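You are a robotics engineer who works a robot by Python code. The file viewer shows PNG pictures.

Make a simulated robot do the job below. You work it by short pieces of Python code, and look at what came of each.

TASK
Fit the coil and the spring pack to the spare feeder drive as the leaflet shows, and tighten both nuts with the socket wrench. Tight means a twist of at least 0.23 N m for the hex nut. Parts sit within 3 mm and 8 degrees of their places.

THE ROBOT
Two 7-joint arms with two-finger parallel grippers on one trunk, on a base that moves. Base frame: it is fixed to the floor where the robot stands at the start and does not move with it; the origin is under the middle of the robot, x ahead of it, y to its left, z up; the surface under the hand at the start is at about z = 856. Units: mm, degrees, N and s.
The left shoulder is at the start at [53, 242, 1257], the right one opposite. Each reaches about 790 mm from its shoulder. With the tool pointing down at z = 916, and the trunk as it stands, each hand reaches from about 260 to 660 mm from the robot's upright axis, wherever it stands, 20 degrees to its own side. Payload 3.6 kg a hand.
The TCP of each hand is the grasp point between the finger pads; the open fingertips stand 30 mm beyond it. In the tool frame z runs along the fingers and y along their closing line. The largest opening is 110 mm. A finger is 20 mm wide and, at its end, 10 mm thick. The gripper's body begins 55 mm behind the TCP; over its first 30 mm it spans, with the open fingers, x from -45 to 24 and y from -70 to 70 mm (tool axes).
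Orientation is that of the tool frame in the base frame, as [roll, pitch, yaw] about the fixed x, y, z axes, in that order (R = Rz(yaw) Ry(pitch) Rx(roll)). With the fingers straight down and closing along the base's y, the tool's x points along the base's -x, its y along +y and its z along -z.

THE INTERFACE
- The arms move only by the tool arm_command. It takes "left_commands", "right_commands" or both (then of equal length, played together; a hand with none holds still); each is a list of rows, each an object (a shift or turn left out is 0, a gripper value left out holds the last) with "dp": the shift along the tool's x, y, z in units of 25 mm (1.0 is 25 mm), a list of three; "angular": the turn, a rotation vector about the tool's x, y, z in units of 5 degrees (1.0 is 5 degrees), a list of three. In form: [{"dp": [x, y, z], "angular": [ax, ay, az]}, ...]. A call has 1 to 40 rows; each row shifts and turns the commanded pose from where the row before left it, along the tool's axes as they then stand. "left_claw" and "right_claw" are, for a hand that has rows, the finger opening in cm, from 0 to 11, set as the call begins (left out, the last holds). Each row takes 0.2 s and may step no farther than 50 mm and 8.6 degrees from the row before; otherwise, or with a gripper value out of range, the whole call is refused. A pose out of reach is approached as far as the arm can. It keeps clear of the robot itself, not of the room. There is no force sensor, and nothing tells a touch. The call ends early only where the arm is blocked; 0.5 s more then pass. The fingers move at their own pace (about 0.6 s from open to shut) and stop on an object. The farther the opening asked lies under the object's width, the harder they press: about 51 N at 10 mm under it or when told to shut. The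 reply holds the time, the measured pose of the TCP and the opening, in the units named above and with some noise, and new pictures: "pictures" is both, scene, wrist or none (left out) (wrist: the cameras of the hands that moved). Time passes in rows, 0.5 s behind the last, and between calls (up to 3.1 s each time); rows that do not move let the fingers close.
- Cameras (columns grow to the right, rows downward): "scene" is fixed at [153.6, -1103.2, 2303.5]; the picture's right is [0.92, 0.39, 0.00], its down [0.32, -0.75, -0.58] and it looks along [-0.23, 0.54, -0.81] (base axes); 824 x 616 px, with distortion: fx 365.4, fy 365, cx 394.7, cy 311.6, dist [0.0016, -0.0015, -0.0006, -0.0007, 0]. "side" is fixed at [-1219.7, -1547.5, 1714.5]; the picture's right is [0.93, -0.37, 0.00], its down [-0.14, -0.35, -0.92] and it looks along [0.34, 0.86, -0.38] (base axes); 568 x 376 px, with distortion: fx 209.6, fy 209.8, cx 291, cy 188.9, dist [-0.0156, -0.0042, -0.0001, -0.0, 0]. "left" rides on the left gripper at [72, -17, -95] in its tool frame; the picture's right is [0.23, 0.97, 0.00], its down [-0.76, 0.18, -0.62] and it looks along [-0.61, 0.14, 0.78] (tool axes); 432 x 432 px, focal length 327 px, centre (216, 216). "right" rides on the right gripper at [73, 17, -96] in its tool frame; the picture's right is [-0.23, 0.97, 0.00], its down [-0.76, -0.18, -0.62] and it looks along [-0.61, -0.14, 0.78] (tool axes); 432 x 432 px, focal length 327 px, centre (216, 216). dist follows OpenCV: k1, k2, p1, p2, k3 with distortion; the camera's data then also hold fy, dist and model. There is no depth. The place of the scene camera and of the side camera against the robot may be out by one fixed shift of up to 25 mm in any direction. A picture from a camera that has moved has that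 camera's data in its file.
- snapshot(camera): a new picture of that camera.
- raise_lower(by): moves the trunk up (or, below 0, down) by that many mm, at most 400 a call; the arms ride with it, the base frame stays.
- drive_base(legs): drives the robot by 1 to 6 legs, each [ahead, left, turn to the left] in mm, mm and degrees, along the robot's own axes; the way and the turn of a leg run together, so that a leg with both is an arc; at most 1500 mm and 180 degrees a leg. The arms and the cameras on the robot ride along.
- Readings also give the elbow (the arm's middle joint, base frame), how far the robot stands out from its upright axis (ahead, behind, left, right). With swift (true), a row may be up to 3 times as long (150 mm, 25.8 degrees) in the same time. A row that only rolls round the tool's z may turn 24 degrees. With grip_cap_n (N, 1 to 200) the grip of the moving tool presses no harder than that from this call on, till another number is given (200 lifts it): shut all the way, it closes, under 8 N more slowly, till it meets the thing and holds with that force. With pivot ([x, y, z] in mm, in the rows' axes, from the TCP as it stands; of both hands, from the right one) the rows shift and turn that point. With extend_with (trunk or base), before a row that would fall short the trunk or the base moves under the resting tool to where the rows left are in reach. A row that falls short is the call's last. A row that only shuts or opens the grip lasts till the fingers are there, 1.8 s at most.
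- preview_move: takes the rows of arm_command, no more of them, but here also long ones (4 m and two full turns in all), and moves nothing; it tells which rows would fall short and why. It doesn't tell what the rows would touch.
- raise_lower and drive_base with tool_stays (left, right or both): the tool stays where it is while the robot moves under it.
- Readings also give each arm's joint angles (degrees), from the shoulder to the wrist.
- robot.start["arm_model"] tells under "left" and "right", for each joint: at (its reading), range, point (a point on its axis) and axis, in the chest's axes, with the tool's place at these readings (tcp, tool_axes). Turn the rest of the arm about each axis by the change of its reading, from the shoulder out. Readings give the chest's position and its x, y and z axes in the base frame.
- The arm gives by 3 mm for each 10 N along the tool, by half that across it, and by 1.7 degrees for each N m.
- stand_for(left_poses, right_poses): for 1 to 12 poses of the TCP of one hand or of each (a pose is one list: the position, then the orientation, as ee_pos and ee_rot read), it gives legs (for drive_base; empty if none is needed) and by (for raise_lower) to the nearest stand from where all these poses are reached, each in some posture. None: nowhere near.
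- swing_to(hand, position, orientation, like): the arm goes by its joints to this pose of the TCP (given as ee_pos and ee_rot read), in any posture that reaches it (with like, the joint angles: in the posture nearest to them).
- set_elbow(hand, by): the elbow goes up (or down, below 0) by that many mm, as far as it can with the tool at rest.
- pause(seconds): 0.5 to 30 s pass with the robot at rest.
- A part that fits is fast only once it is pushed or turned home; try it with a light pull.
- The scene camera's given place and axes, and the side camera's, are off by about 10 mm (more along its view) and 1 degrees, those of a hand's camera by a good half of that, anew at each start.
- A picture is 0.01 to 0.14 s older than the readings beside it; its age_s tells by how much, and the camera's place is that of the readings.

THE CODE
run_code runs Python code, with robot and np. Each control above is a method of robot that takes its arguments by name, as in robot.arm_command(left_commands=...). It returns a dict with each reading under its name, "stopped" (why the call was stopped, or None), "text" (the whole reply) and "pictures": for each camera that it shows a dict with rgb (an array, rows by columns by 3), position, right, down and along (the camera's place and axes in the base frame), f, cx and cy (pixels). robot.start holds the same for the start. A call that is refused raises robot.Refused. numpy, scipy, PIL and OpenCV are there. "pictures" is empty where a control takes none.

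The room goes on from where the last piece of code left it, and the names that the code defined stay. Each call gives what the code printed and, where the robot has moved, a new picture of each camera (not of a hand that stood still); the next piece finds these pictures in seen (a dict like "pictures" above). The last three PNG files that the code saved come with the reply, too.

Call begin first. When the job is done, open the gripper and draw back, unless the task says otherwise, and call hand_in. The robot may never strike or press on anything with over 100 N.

Request:
begin()

```text
The code runs in /workdir/runs/start0.
time_s: 0.0
left_ee_pos: [410.4, -35.0, 1219.7]
left_ee_rot: [180.0, 0.0, -179.9]
left_grip_width: 109.9
left_joint angles: [121.9, 5.7, -94.3, 86.5, 152.1, -109.9, 115.4]
left_elbow: [331.1, 243.8, 1397.3]
right_ee_pos: [269.1, -391.1, 1241.1]
right_ee_rot: [180.0, 0.0, 180.0]
right_grip_width: 110.2
right_joint angles: [26.6, 142.8, -14.4, 128.1, 163.8, -87.0, 38.5]
right_elbow: [-11.2, -436.5, 1493.8]
trunk travel left (down, up): [-372.0, 391.0]
robot x, y, heading: [-1.1, -1.5, 0.1]
stands out: [468.0, 287.0, 307.0, 508.0]
chest position: [33.2, -1.8, 1258.5]
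chest axes: [[0.9959, 0.0, -0.0909], [0.0, 1.0, 0.0002], [0.0909, -0.0002, 0.9959]]
at 0 s; pictures: scene, right, left, side
```

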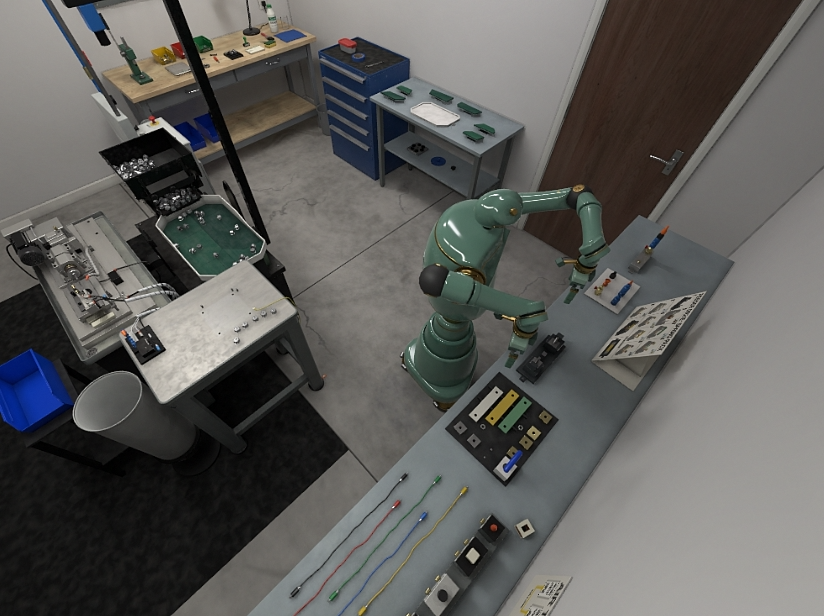

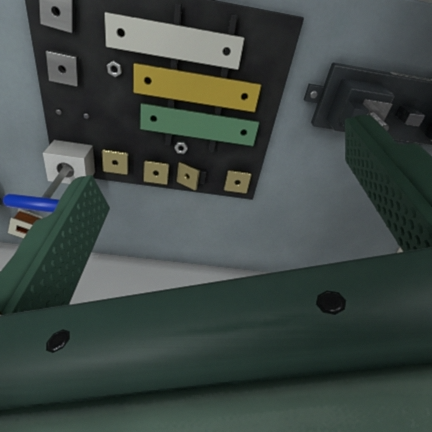

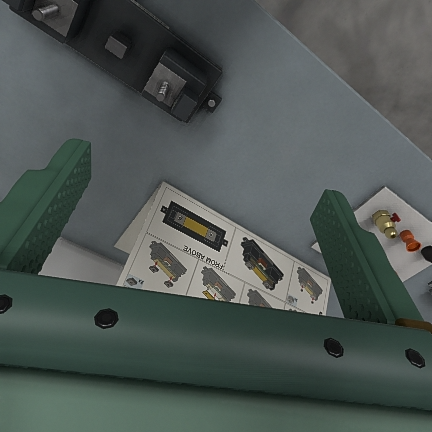

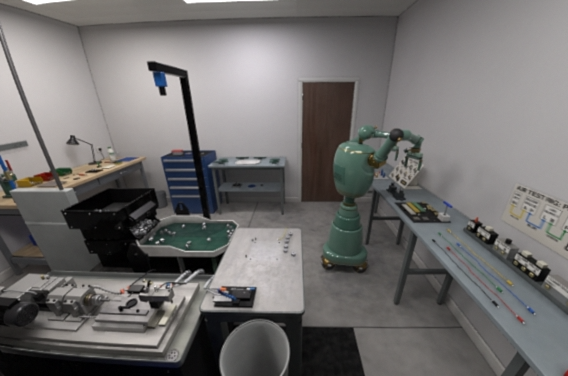

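```python
from PIL import Image
import cv2, json
s=robot.start
for k,v in s.items():
    if k!='pictures': print(k, v)
for k,v in s['pictures'].items():
    print(k,{a:b for a,b in v.items() if a!='rgb'})
im=Image.fromarray(s['pictures']['scene']['rgb']).crop((430,200,750,520)).resize((1120,1120),Image.LANCZOS); im.save('a.png')
print([m for m in dir(robot) if not m.startswith('_')])
```

```text
stopped None
text time_s: 0.0
left_ee_pos: [410.4, -35.0, 1219.7]
left_ee_rot: [180.0, 0.0, -179.9]
left_grip_width: 109.9
left_joint angles: [121.9, 5.7, -94.3, 86.5, 152.1, -109.9, 115.4]
left_elbow: [331.1, 243.8, 1397.3]
right_ee_pos: [269.1, -391.1, 1241.1]
right_ee_rot: [180.0, 0.0, 180.0]
right_grip_width: 110.2
right_joint angles: [26.6, 142.8, -14.4, 128.1, 163.8, -87.0, 38.5]
right_elbow: [-11.2, -436.5, 1493.8]
trunk travel left (down, up): [-372.0, 391.0]
robot x, y, heading: [-1.1, -1.5, 0.1]
stands out: [468.0, 287.0, 307.0, 508.0]
chest position: [33.2, -1.8, 1258.5]
chest axes: [[0.9959, 0.0, -0.0909], [0.0, 1.0, 0.0002], [0.0909, -0.0002, 0.9959]]
time_s 0.0
left_ee_pos [410.4, -35.0, 1219.7]
left_ee_rot [180.0, 0.0, -179.9]
left_grip_width 109.9
left_joint angles [121.9, 5.7, -94.3, 86.5, 152.1, -109.9, 115.4]
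left_elbow [331.1, 243.8, 1397.3]
right_ee_pos [269.1, -391.1, 1241.1]
right_ee_rot [180.0, 0.0, 180.0]
right_grip_width 110.2
right_joint angles [26.6, 142.8, -14.4, 128.1, 163.8, -87.0, 38.5]
right_elbow [-11.2, -436.5, 1493.8]
trunk travel left (down, up) [-372.0, 391.0]
robot x, y, heading [-1.1, -1.5, 0.1]
stands out [468.0, 287.0, 307.0, 508.0]
chest position [33.2, -1.8, 1258.5]
chest axes [[0.9959, 0.0, -0.0909], [0.0, 1.0, 0.0002], [0.0909, -0.0002, 0.9959]]
arm_model {'left': {'at': [121.85, 5.71, -94.29, 86.49, 152.05, -109.92, 115.39], 'range': [[-66.0, 170.0], [-23.0, 147.0], [-147.0, 147.0], [2.0, 144.0], [-164.0, 164.0], [-164.0, 164.0], [-172.0, 172.0]], 'point': [[19.5, 173.9, 0.2], [19.5, 241.9, 0.2], [98.6, 251.2, 49.4], [286.8, 244.0, 163.8], [327.3, 158.0, 181.1], [361.6, -34.8, 185.2], [366.6, -34.8, 130.4]], 'axis': [[0.0, -1.0, 0.0002], [-0.5281, 0.0002, 0.8492], [-0.845, -0.0995, -0.5254], [0.5203, 0.0742, -0.8508], [-0.1751, 0.9843, -0.0212], [-0.8248, 0.3706, 0.4271], [-0.0908, 0.0, 0.9959]], 'slides': [False, False, False, False, False, False, False], 'tcp': [378.8, -34.8, -4.0], 'tool_axes': [[-0.9959, -0.0009, -0.0908], [-0.0009, 1.0, -0.0001], [0.0908, 0.0, -0.9959]]}, 'right': {'at': [26.57, 142.84, -14.38, 128.06, 163.78, -86.97, 38.46], 'range': [[-66.0, 170.0], [-23.0, 147.0], [-147.0, 147.0], [2.0, 144.0], [-164.0, 164.0], [-164.0, 164.0], [-172.0, 172.0]], 'point': [[19.5, -173.5, 0.3], [19.5, -241.5, 0.3], [-13.9, -298.0, 67.0], [-64.6, -435.7, 231.4], [32.0, -433.1, 234.4], [219.0, -390.7, 194.5], [224.0, -390.7, 139.7]], 'axis': [[0.0, -1.0, 0.0002], [-0.8942, -0.0001, -0.4477], [-0.3568, -0.6038, 0.7128], [-0.0398, 0.7721, 0.6342], [0.9548, 0.2165, -0.2036], [0.5819, -0.6782, -0.4487], [0.0912, -0.0003, -0.9958]], 'slides': [False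, False, False, False, False, False, False], 'tcp': [236.3, -390.8, 5.3], 'tool_axes': [[-0.9958, 0.0001, -0.0912], [0.0001, 1.0, -0.0003], [0.0912, -0.0003, -0.9958]]}}
scene {'position': array([  153.6, -1103.2,  2303.5]), 'right': array([0.9206, 0.3906, 0.    ]), 'down': array([ 0.3167, -0.7466, -0.585 ]), 'along': array([-0.2285,  0.5386, -0.811 ]), 'f': 365.4, 'cx': 394.7, 'cy': 311.6, 'fy': 365.0, 'dist': array([ 0.0016, -0.0015, -0.0006, -0.0007,  0.    ]), 'model': 'radial', 'age_s': 0.041}
right {'position': array([ 197.1, -373.7, 1338.7]), 'right': array([ 2.276e-01,  9.737e-01, -2.000e-04]), 'down': array([ 0.762 , -0.178 ,  0.6226]), 'along': array([ 0.6062, -0.1418, -0.7825]), 'f': 327.3, 'cx': 216.0, 'cy': 216.0, 'age_s': 0.046}
left {'position': array([ 337.7,  -53.2, 1315. ]), 'right': array([-2.274e-01,  9.738e-01,  7.000e-04]), 'down': array([0.7621, 0.1774, 0.6227]), 'along': array([ 0.6063,  0.1421, -0.7824]), 'f': 327.3, 'cx': 216.0, 'cy': 216.0, 'age_s': 0.023}
side {'position': array([-1219.7, -1547.5,  1714.5]), 'right': array([ 0.9283, -0.3719,  0.    ]), 'down': array([-0.1422, -0.355 , -0.924 ]), 'along': array([ 0.3436,  0.8577, -0.3824]), 'f': 209.6, 'cx': 291.0, 'cy': 188.9, 'fy': 209.8, 'dist': array([-0.0156, -0.0042, -0.0001, -0.    ,  0.    ]), 'model': 'radial', 'age_s': 0.047}
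['Refused', 'start']
at 0 s; pictures: a.png
```

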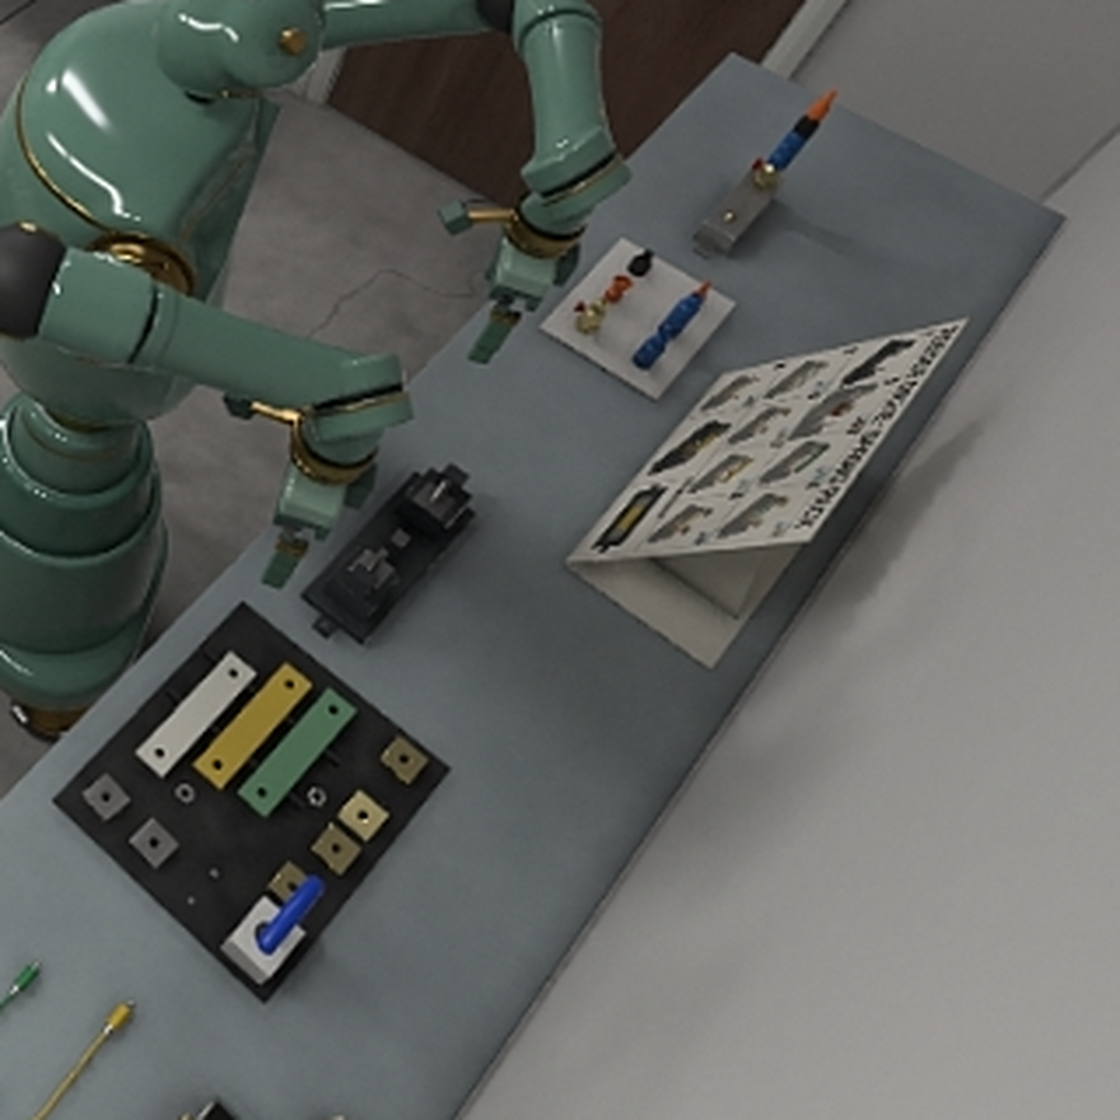

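```python
from scipy.spatial.transform import Rotation as Ro
np.set_printoptions(precision=2,suppress=True,linewidth=160)
ST={'last':robot.start}
def Rof(rpy): return Ro.from_euler('xyz',rpy,degrees=True).as_matrix()
def rpyof(R): return Ro.from_matrix(R).as_euler('xyz',degrees=True)
def pose(h,r=None):
    r=r or ST['last']
    return np.array(r[h+'_ee_pos'],float),Rof(r[h+'_ee_rot'])
def ray(c,u,v):
    x=(u-c['cx'])/c['f']; y=(v-c['cy'])/c.get('fy',c['f'])
    d=np.array(c['along'])+x*np.array(c['right'])+y*np.array(c['down'])
    return np.array(c['position'],float),d/np.linalg.norm(d)
def onz(c,u,v,z):
    o,d=ray(c,u,v); return o+d*(z-o[2])/d[2]
def proj(c,P):
    d=np.array(P,float)-c['position']
    z=d@c['along']; return np.stack([c['cx']+c['f']*(d@c['right'])/z, c['cy']+c.get('fy',c['f'])*(d@c['down'])/z],-1)
def tri(obs):
    A=np.zeros((3,3));b=np.zeros(3)
    for c,u,v in obs:
        o,d=ray(c,u,v); M=np.eye(3)-np.outer(d,d); A+=M;b+=M@o
    P=np.linalg.solve(A,b)
    return P,[np.round(proj(c,P)-[u,v],1) for c,u,v in obs]
sc=robot.start['pictures']['scene']
def z2(u,v): return 430+u/3.5,200+v/3.5
for n,(u,v) in dict(leafBL=(567,563),leafback=(712,667),mat1=(243,602),mat2=(450,768),mat3=(265,1002),mat4=(53,800),drv1=(325,627),drv2=(455,472),corner=(733,53),corner2=(1065,215),wr=(262,945),edge=(0,800)).items():
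    print(n,onz(sc,*z2(u,v),856))
L=robot.start['pictures']['left'];Rr=robot.start['pictures']['right']
print(onz(L,163,181,856),onz(L,115,246,856),onz(L,212,102,860))
print(tri([(L,163,181),(sc,*z2(567,563))]))
print(onz(Rr,303,17,856),onz(Rr,253,198,856),onz(Rr,313,94,860))
```

```text
leafBL [659.97 -48.   856.  ]
leafback [ 835.2  -127.07  856.  ]
mat1 [ 293.54 -262.89  856.  ]
mat2 [ 562.51 -377.54  856.  ]
mat3 [ 422.62 -705.22  856.  ]
mat4 [ 153.72 -591.08  856.  ]
drv1 [ 394.5  -256.92  856.  ]
drv2 [508.77  36.21 856.  ]
corner [ 824.83 1096.5   856.  ]
corner2 [1309.74  886.46  856.  ]
wr [ 407.07 -651.43  856.  ]
edge [  98.41 -614.54  856.  ]
[641.3  -71.88 856.  ] [ 809.85 -143.12  856.  ] [494.16 -22.05 860.  ]
(array([643.23, -67.82, 872.42]), [array([1.1, 7. ]), array([-2.8,  0.6])])
[ 281.66 -280.06  856.  ] [ 545.8  -386.67  856.  ] [ 380.92 -273.15  860.  ]
at 0 s; pictures: none, as the robot has not moved
```

```python
def upd(r):
    ST['last']=r; return r
def rows_between(p0,R0,p1,R1,step=25.,astep=6.,n=None):
    rv=Ro.from_matrix(R0.T@R1).as_rotvec()
    d=np.array(p1,float)-p0
    if n is None: n=int(max(1,np.ceil(np.linalg.norm(d)/step-1e-6),np.ceil(np.degrees(np.linalg.norm(rv))/astep-1e-6)))
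    rows=[];R=R0.copy();dR=Ro.from_rotvec(rv/n).as_matrix()
    for i in range(n):
        rows.append({'dp':[float(x) for x in R.T@(d/n)/25.],'angular':[float(x) for x in np.degrees(rv/n)/5.]})
        R=R@dR
    return rows
def show(r,h=None):
    for hh in ([h] if h else ['left','right']):
        print(hh,r[hh+'_ee_pos'],r[hh+'_ee_rot'],'w',r[hh+'_grip_width'],'q',r[hh+'_joint angles'],'stopped:',r['stopped'])
def prev(h,p,R,**k):
    p0,R0=pose(h)
    r=robot.preview_move(**{h+'_commands':rows_between(p0,R0,p,R,**k)[:40]})
    print(r['text']); return r
def go(h,p,R=None,step=25.,astep=6.,claw=None,pics='none',quiet=False,**k):
    p0,R0=pose(h)
    if R is None: R=R0
    rows=rows_between(p0,R0,p,R,step,astep)
    while rows:
        a={h+'_commands':rows[:40]}; rows=rows[40:]
        if claw is not None: a[h+'_claw']=claw
        r=upd(robot.arm_command(pictures=pics if not rows else 'none',**a,**k))
        if r['stopped']: print('STOPPED',r['stopped']); break
    if not quiet: show(r,h)
    return r
def Rd(yaw,tilt=0,side=0):
    # yaw: heading (deg) toward which the camera looks; tilt: fingers swing forward
    return Ro.from_euler('z',yaw,degrees=True).as_matrix()@Ro.from_euler('y',-tilt,degrees=True).as_matrix()@Ro.from_euler('x',side,degrees=True).as_matrix()@np.diag([-1.,1,-1])
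def snap(cam):
    r=robot.snapshot(camera=cam); return r['pictures'][cam]
def big(c,name,box=None,k=2.5,rot=False,gain=1.0):
    im=Image.fromarray(np.clip(c['rgb']*float(gain),0,255).astype(np.uint8))
    if box: im=im.crop(box)
    im=im.resize((int(im.width*k),int(im.height*k)),Image.BICUBIC)
    if rot: im=im.rotate(180)
    im.save(name)
print(Rd(-33,40))
prev('left',[540,190,1170],Rd(-33,40))
```

```text
[[-0.64  0.54  0.54]
 [ 0.42  0.84 -0.35]
 [-0.64  0.   -0.77]]
every row is in reach
at 0 s; pictures: scene, side
```

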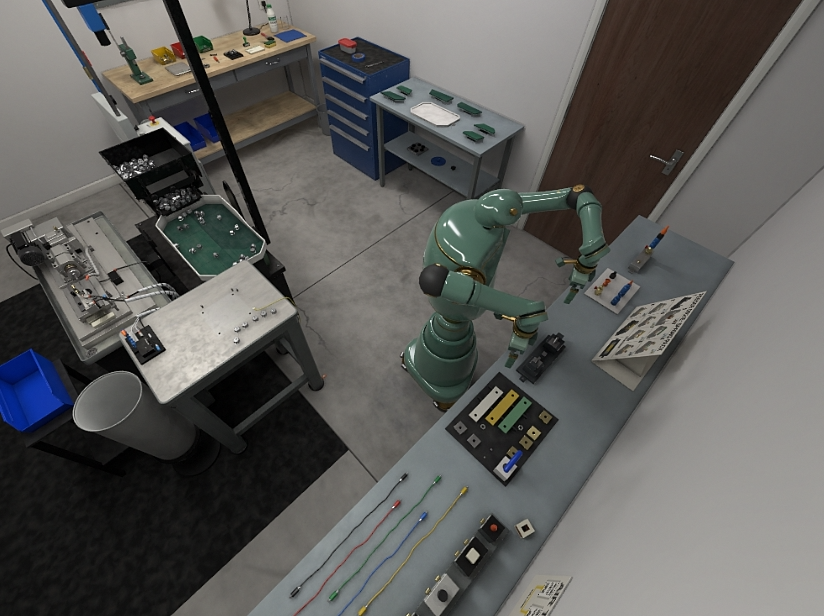

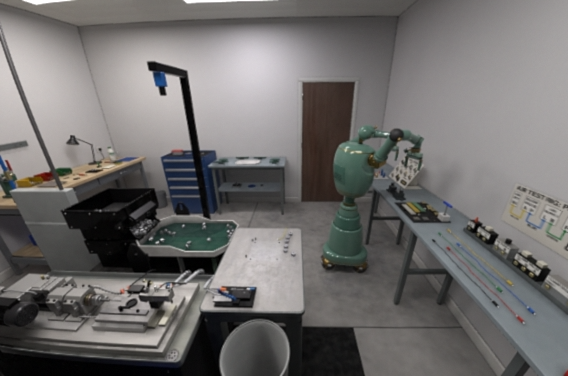

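```python
r=go('left',[540,170,1170],Rd(-33,40))
c=snap('left'); big(c,'a.png',rot=True)
```

```text
left [540.8, 170.5, 1169.4] [-179.7, 39.9, 147.1] w 109.9 q [89.4, 50.4, -72.1, 110.5, 96.3, -80.4, 50.9] stopped: None
at 2 s; pictures: scene, left, side, a.png
```

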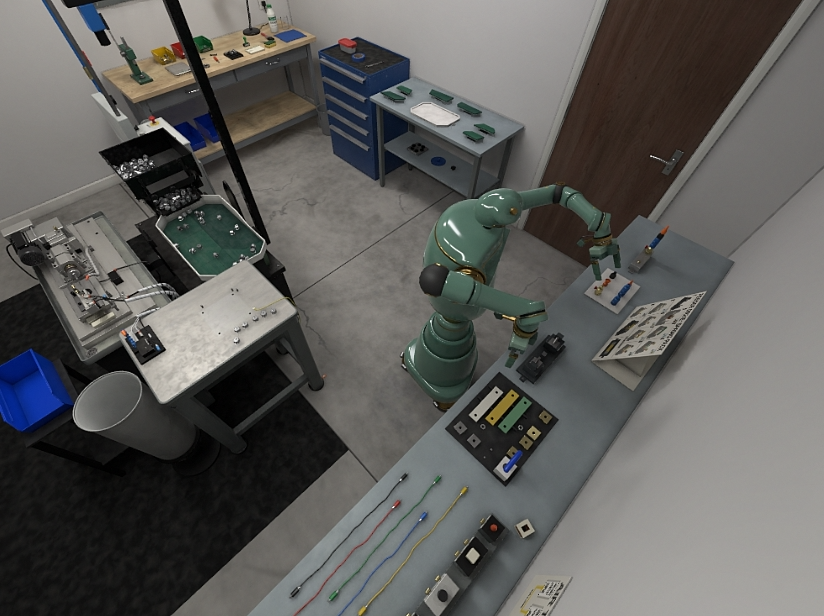

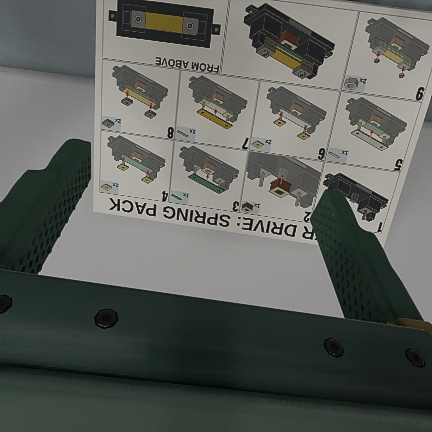

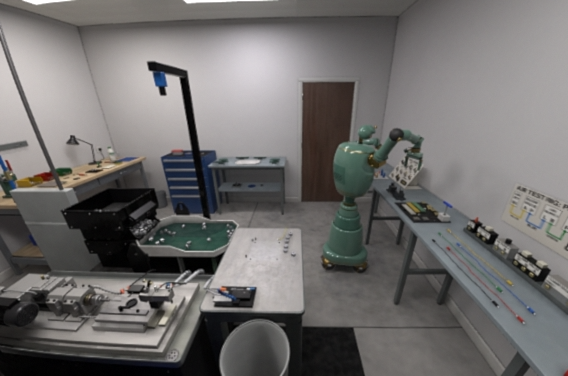

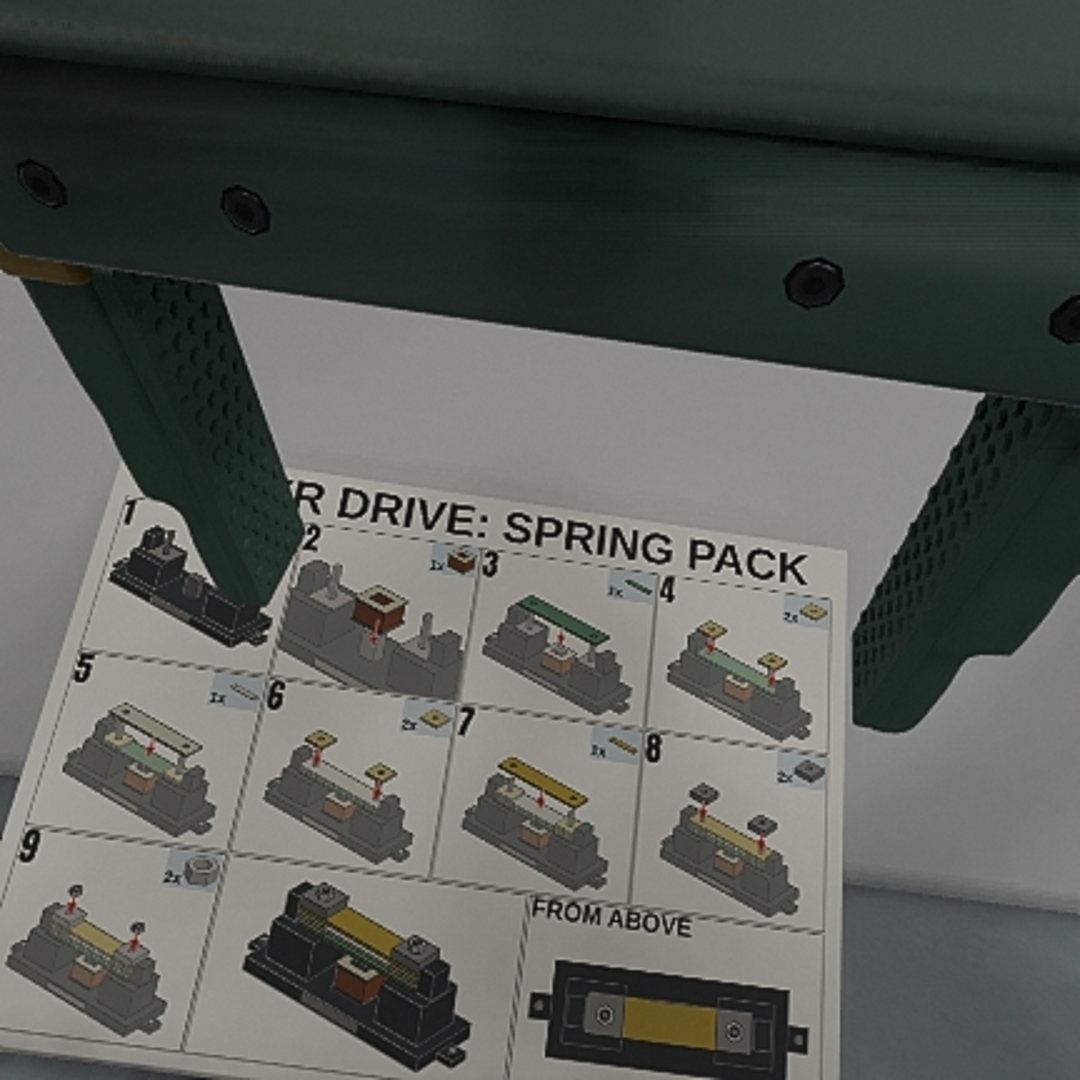

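```python
print(tri([(c,93,212),(sc,*z2(808,542))]))
print(tri([(c,384,247),(sc,*z2(968,317))]))
r=go('left',[600,100,1090],Rd(-33,35))
c2=snap('left'); big(c2,'a.png',rot=True,gain=1.3)
```

```text
(array([ 786.77, -129.14, 1125.68]), [array([3.7, 5.1]), array([-2.5,  1.1])])
(array([ 962.07,  261.11, 1119.71]), [array([ 8.5, 11.3]), array([-2.8,  4.1])])
left [600.0, 99.6, 1090.8] [179.7, 35.3, 147.0] w 109.9 q [84.3, 32.4, -76.6, 91.0, 87.6, -77.4, 48.1] stopped: None
at 4 s; pictures: scene, left, side, a.png
```

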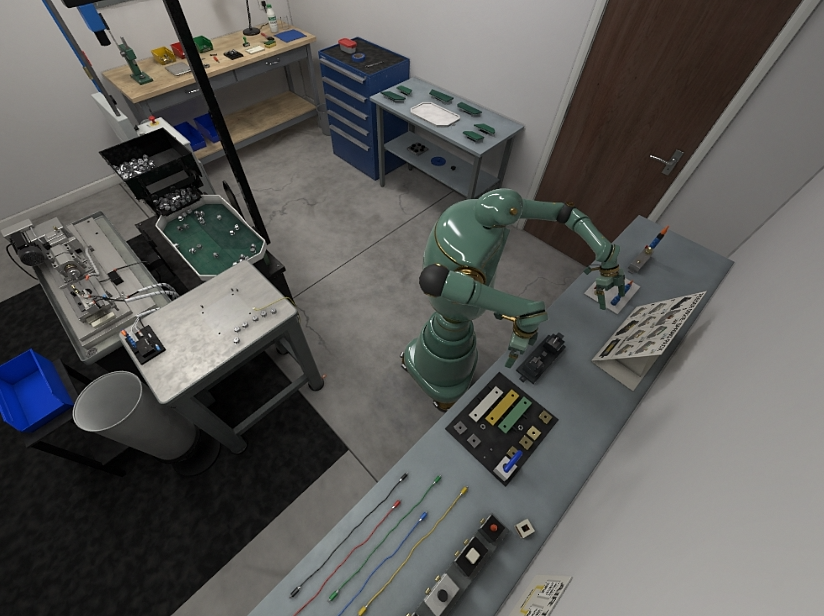

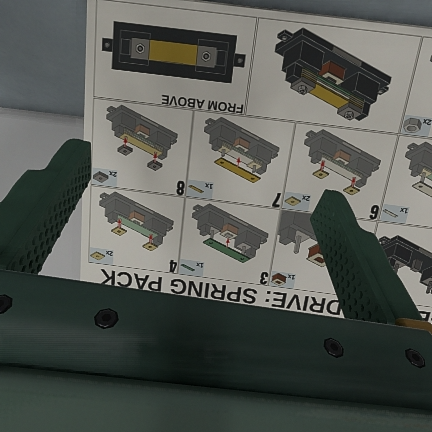

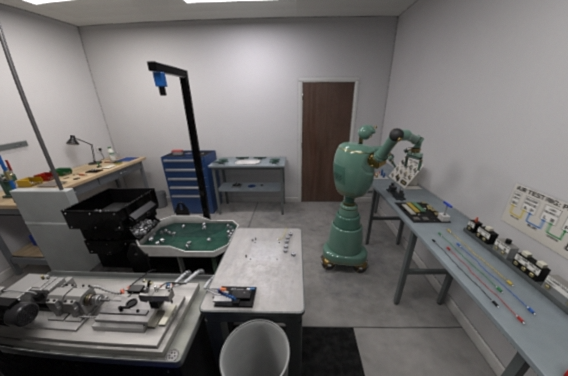

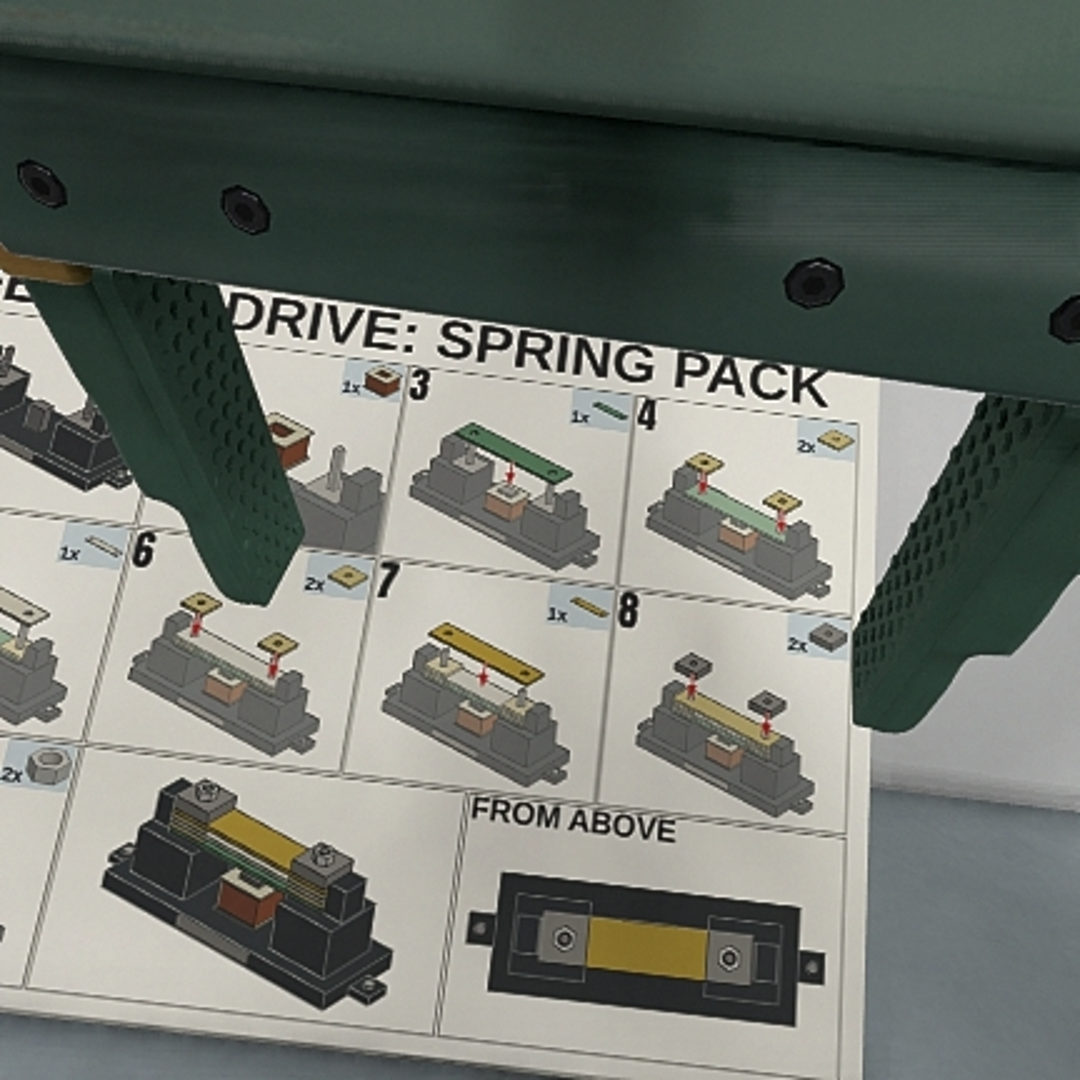

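```python
CAM={'left':dict(p=np.array([72,-17,-95.]),right=np.array([0.2274,0.9738,0]),down=np.array([-0.762,0.178,-0.6227]),along=np.array([-0.6063,0.1417,0.7825])),
     'right':dict(p=np.array([73,17,-96.]),right=np.array([-0.2274,0.9738,0]),down=np.array([-0.762,-0.178,-0.6227]),along=np.array([-0.6063,-0.1417,0.7825]))}
def viewpos(h,P,R,dist,u=216,v=130):
    C=CAM[h]; d=C['along']+(u-216)/327.3*C['right']+(v-216)/327.3*C['down']; d/=np.linalg.norm(d)
    return np.array(P,float)-R@(C['p']+d*dist)
n=np.array([-0.785,0.352,0.51]); P0=np.array([641,-72,860.])
def lp(a,b): return P0+a*np.array([175,390,0])+b*np.array([146,-57,265])
R=Rd(-33,38)
p=viewpos('left',lp(0.72,0.72),R,240); print(p,(p-P0)@n)
r=go('left',p,R); c3=snap('left'); big(c3,'a.png',box=(40,0,400,280),k=3.5,rot=True,gain=1.3)
p=viewpos('left',lp(0.65,0.22),R,250); print(p,(p-P0)@n)
r=go('left',p,R); c4=snap('left'); big(c4,'b.png',box=(40,0,400,280),k=3.5,rot=True,gain=1.3)
```

```text
[ 790.33  214.87 1135.29] 124.158673832585
left [751.8, 190.5, 1126.2] [179.6, 37.1, 146.9] w 109.9 q [94.2, 6.6, -62.3, 12.9, 101.9, -73.5, -11.6] stopped: None
[ 697.25  220.06 1007.58] 133.91294467426926
left [697.9, 221.3, 1008.2] [-179.8, 38.3, 146.9] w 109.9 q [75.5, 29.8, -68.1, 56.2, 94.0, -61.4, 3.7] stopped: None
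at 9 s; pictures: scene, left, side, a.png, b.png
```

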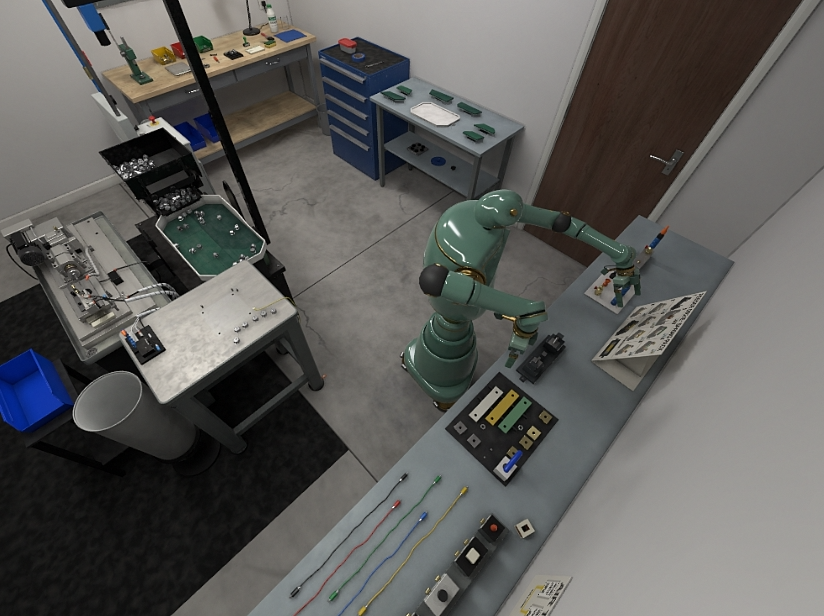

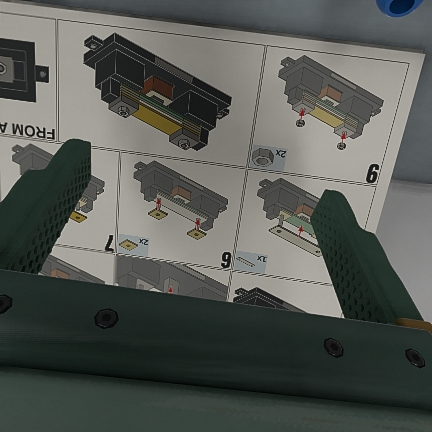

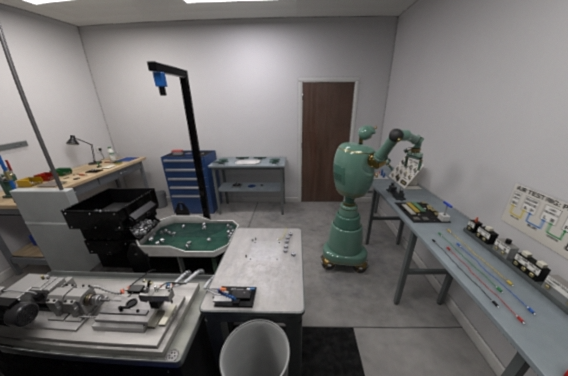

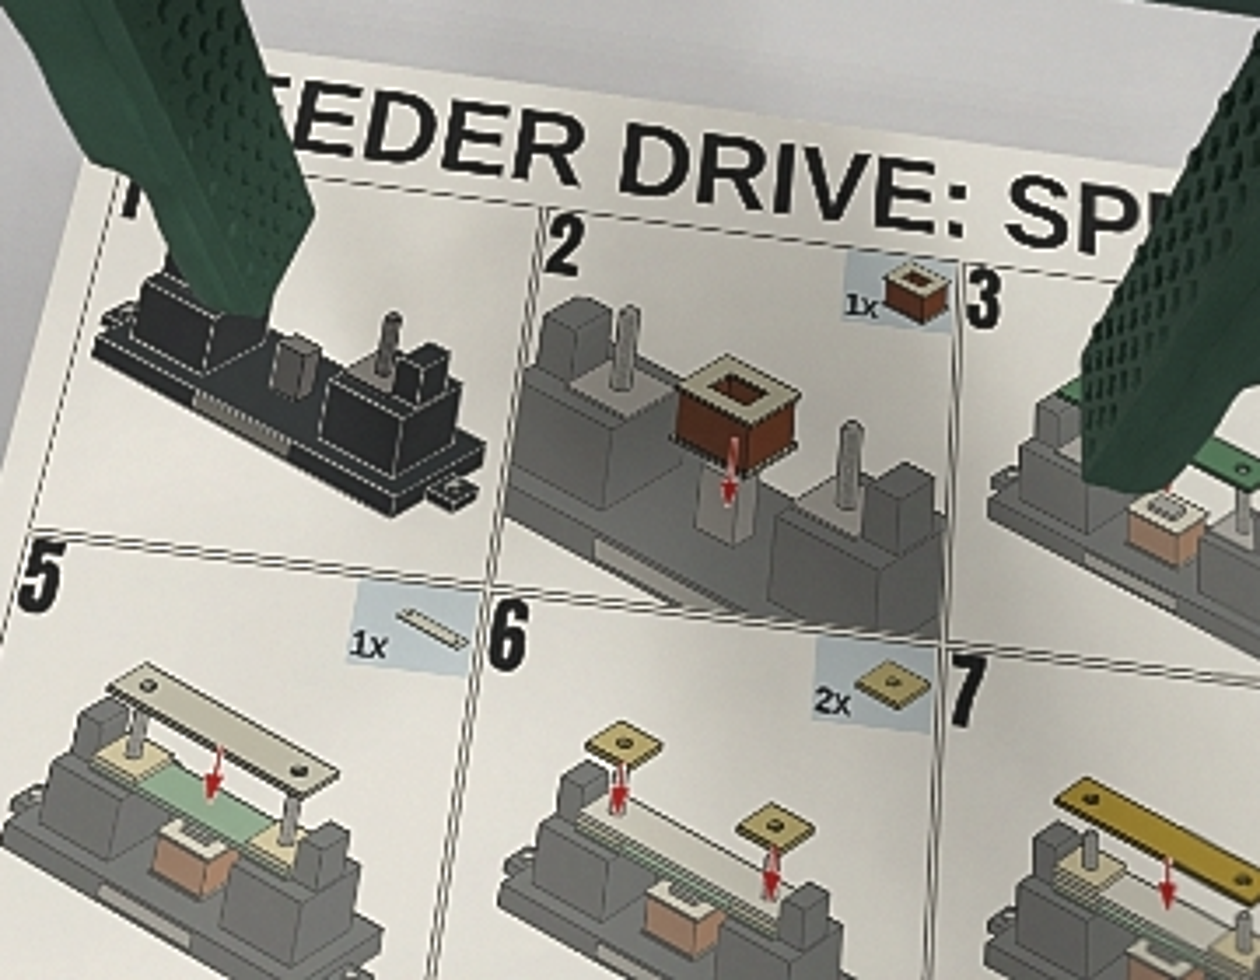

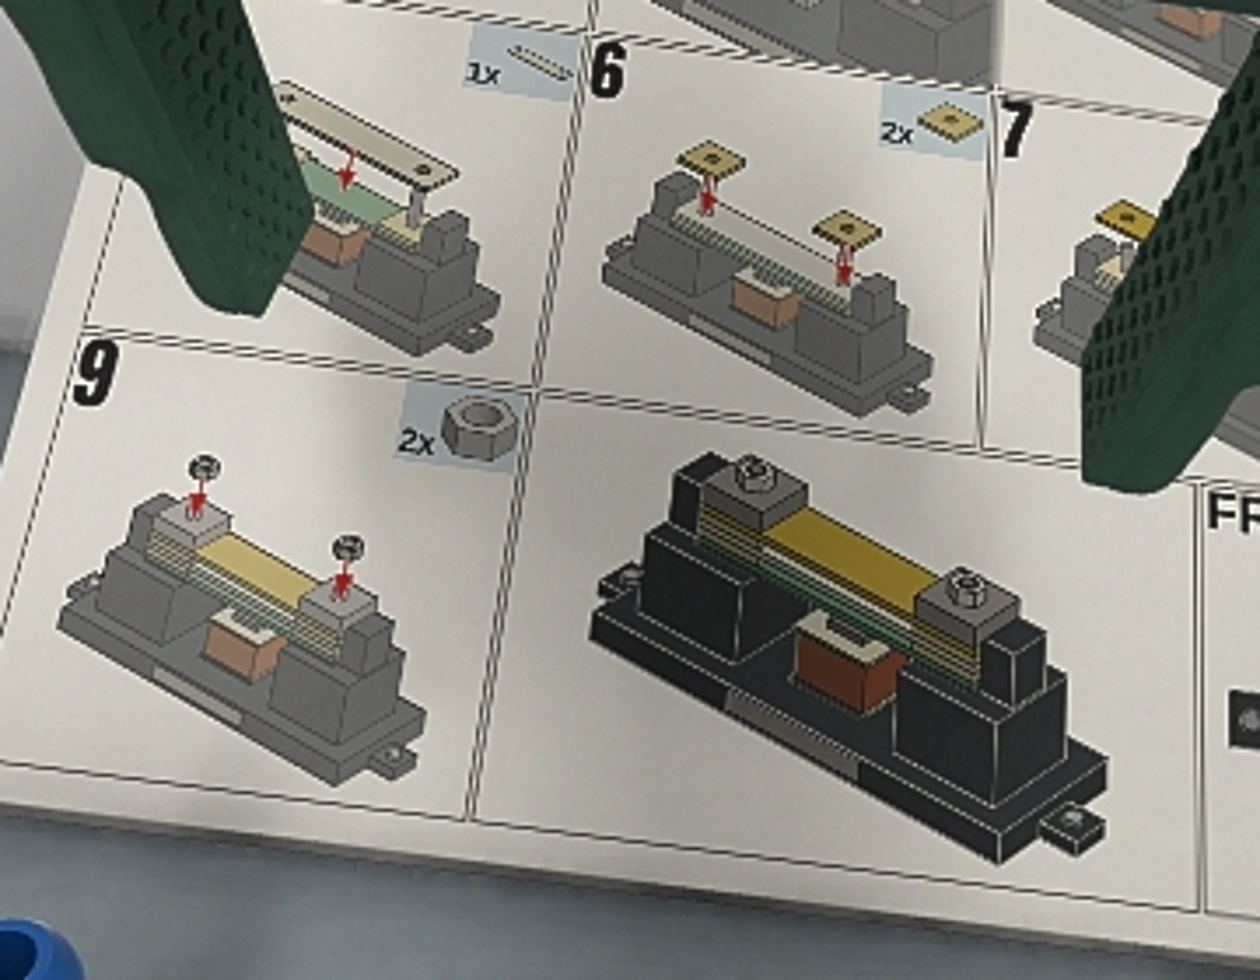

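```python
print('coil',onz(sc,525,528,880))
r=go('left',[600,150,1100],Rd(-33,15))
R=Rd(-33,-10)
p=viewpos('left',[440,-120,890],R,330,v=140); print(p)
r=go('left',p,R); cd1=snap('left'); big(cd1,'a.png',box=(0,0,432,300),k=3,rot=True,gain=1.6)
R=Rd(-13,-10)
p=viewpos('right',[350,-490,860],R,420,v=130); print(p)
r=go('right',p,R); cm1=snap('right'); big(cm1,'b.png',box=(0,0,432,300),k=3,rot=True,gain=1.3)
```

```text
coil [ 507.12 -813.98  880.  ]
left [600.3, 150.9, 1099.5] [179.9, 14.9, 147.0] w 109.9 q [92.4, 28.2, -80.1, 75.3, 112.6, -100.1, 44.3] stopped: None
[ 406.73 -116.59 1101.39]
left [406.3, -118.0, 1103.6] [-179.9, -10.0, 147.0] w 109.9 q [104.2, -13.5, -95.1, 65.5, 146.3, -115.2, 83.6] stopped: None
[ 315.4  -459.88 1159.91]
right [316.6, -460.3, 1159.6] [179.9, -10.1, 167.1] w 110.2 q [7.1, 126.5, -13.2, 112.4, 154.0, -92.9, 50.6] stopped: None
at 15 s; pictures: scene, right, left, side, a.png, b.png
```

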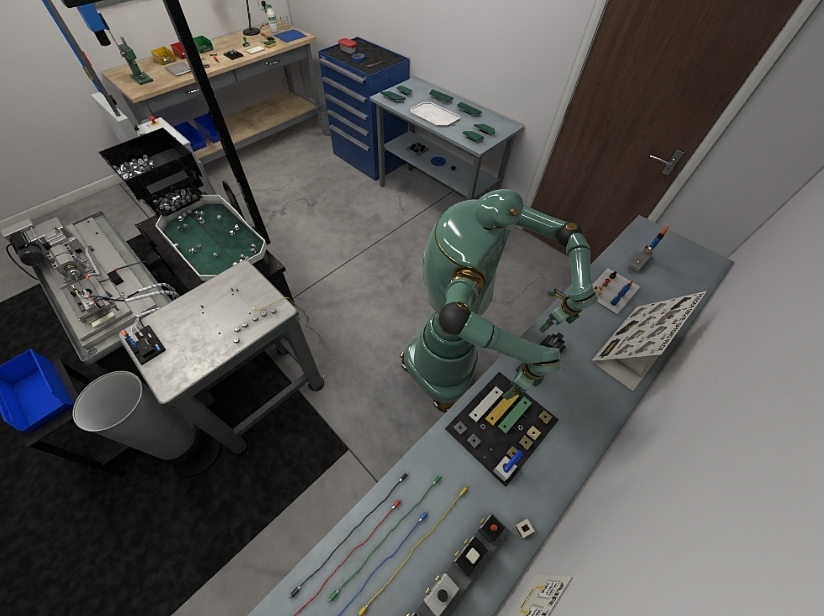

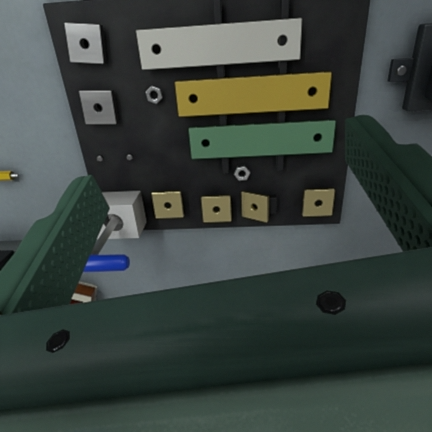

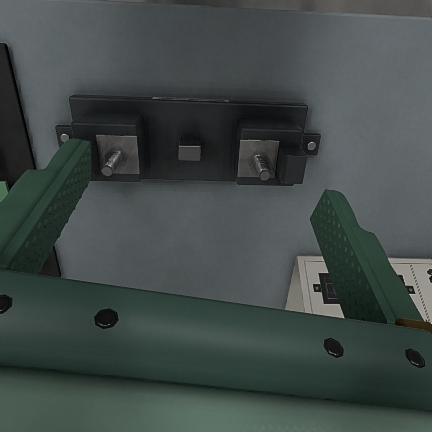

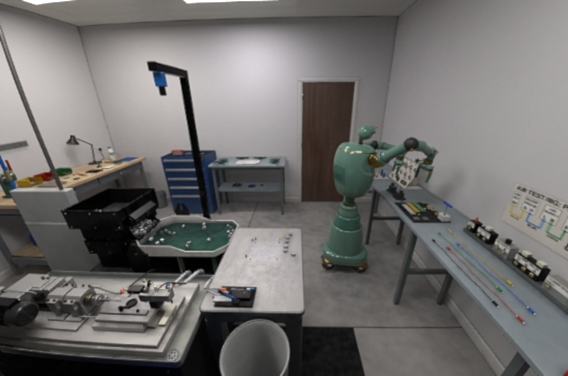

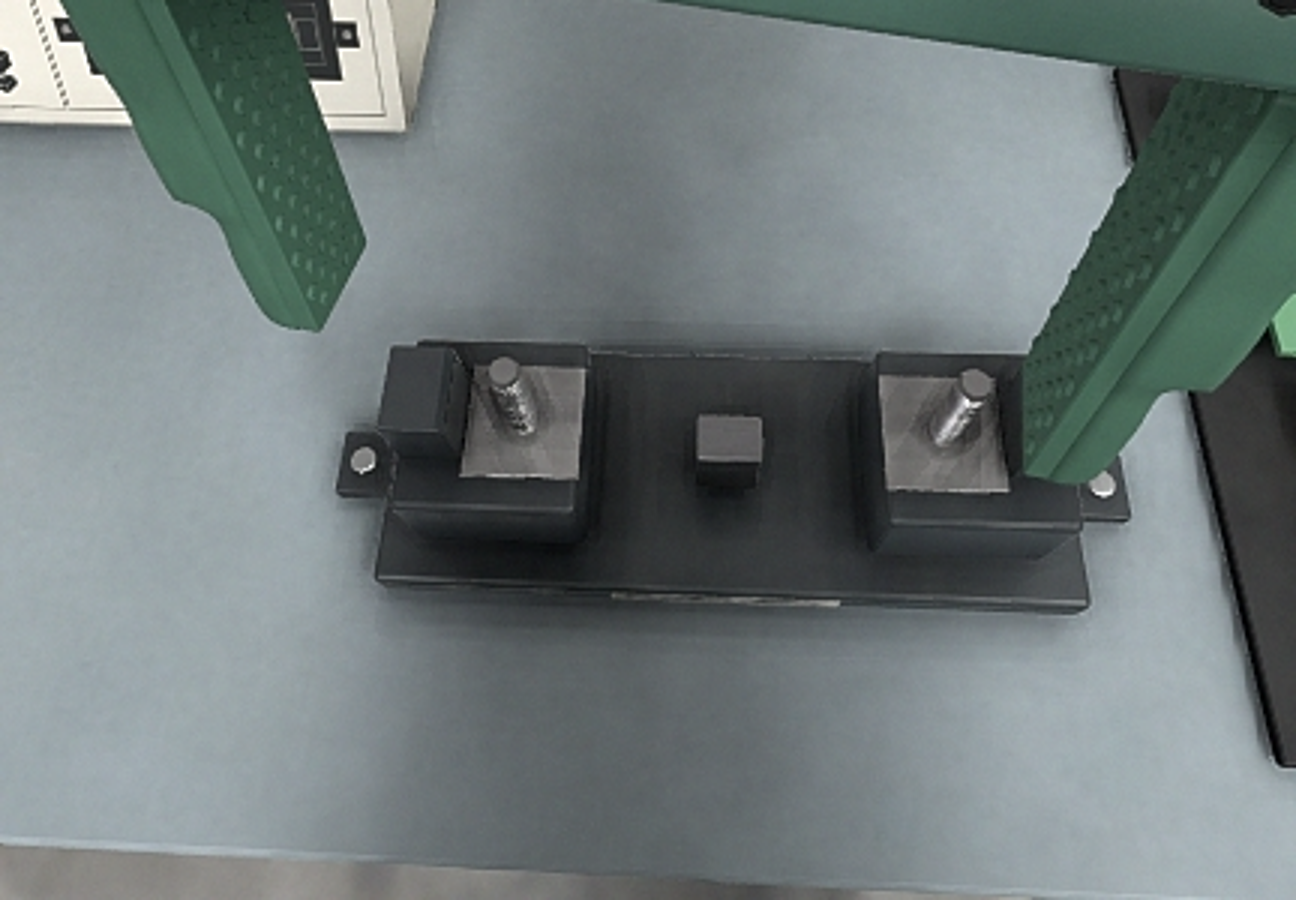

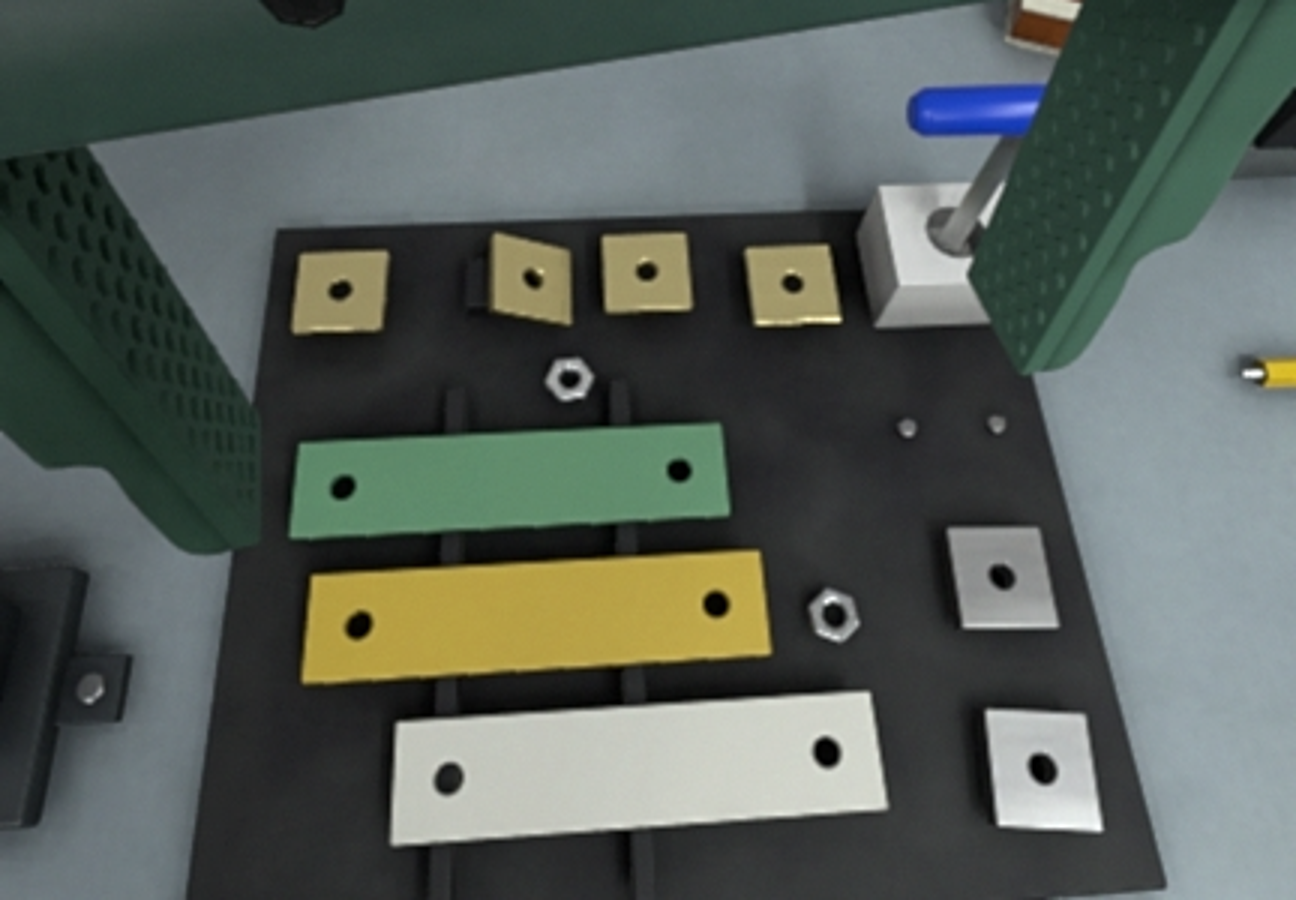

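```python
A=np.radians(-23.); U=np.array([np.cos(A),np.sin(A),0]); V=np.array([-np.sin(A),np.cos(A),0]); Z=np.array([0,0,1.])
def W(u,v,z): return u*U+v*V+z*Z
def B(P): P=np.array(P,float); return np.stack([P@U,P@V,P[...,2]],-1)
R=Rd(-25,5)
p=viewpos('right',[450,-720,880],R,380,v=130); print(p)
prev('right',p,R)
r=go('right',p,R); cm2=snap('right'); big(cm2,'b.png',box=(0,0,432,300),k=3,rot=True,gain=1.3)
```

```text
[ 368.84 -662.42 1124.12]
every row is in reach
right [368.0, -664.3, 1125.1] [179.8, 5.1, 155.1] w 110.2 q [0.6, 109.3, -11.4, 74.2, 139.3, -89.7, 32.6] stopped: None
at 18 s; pictures: scene, right, side, b.png
```

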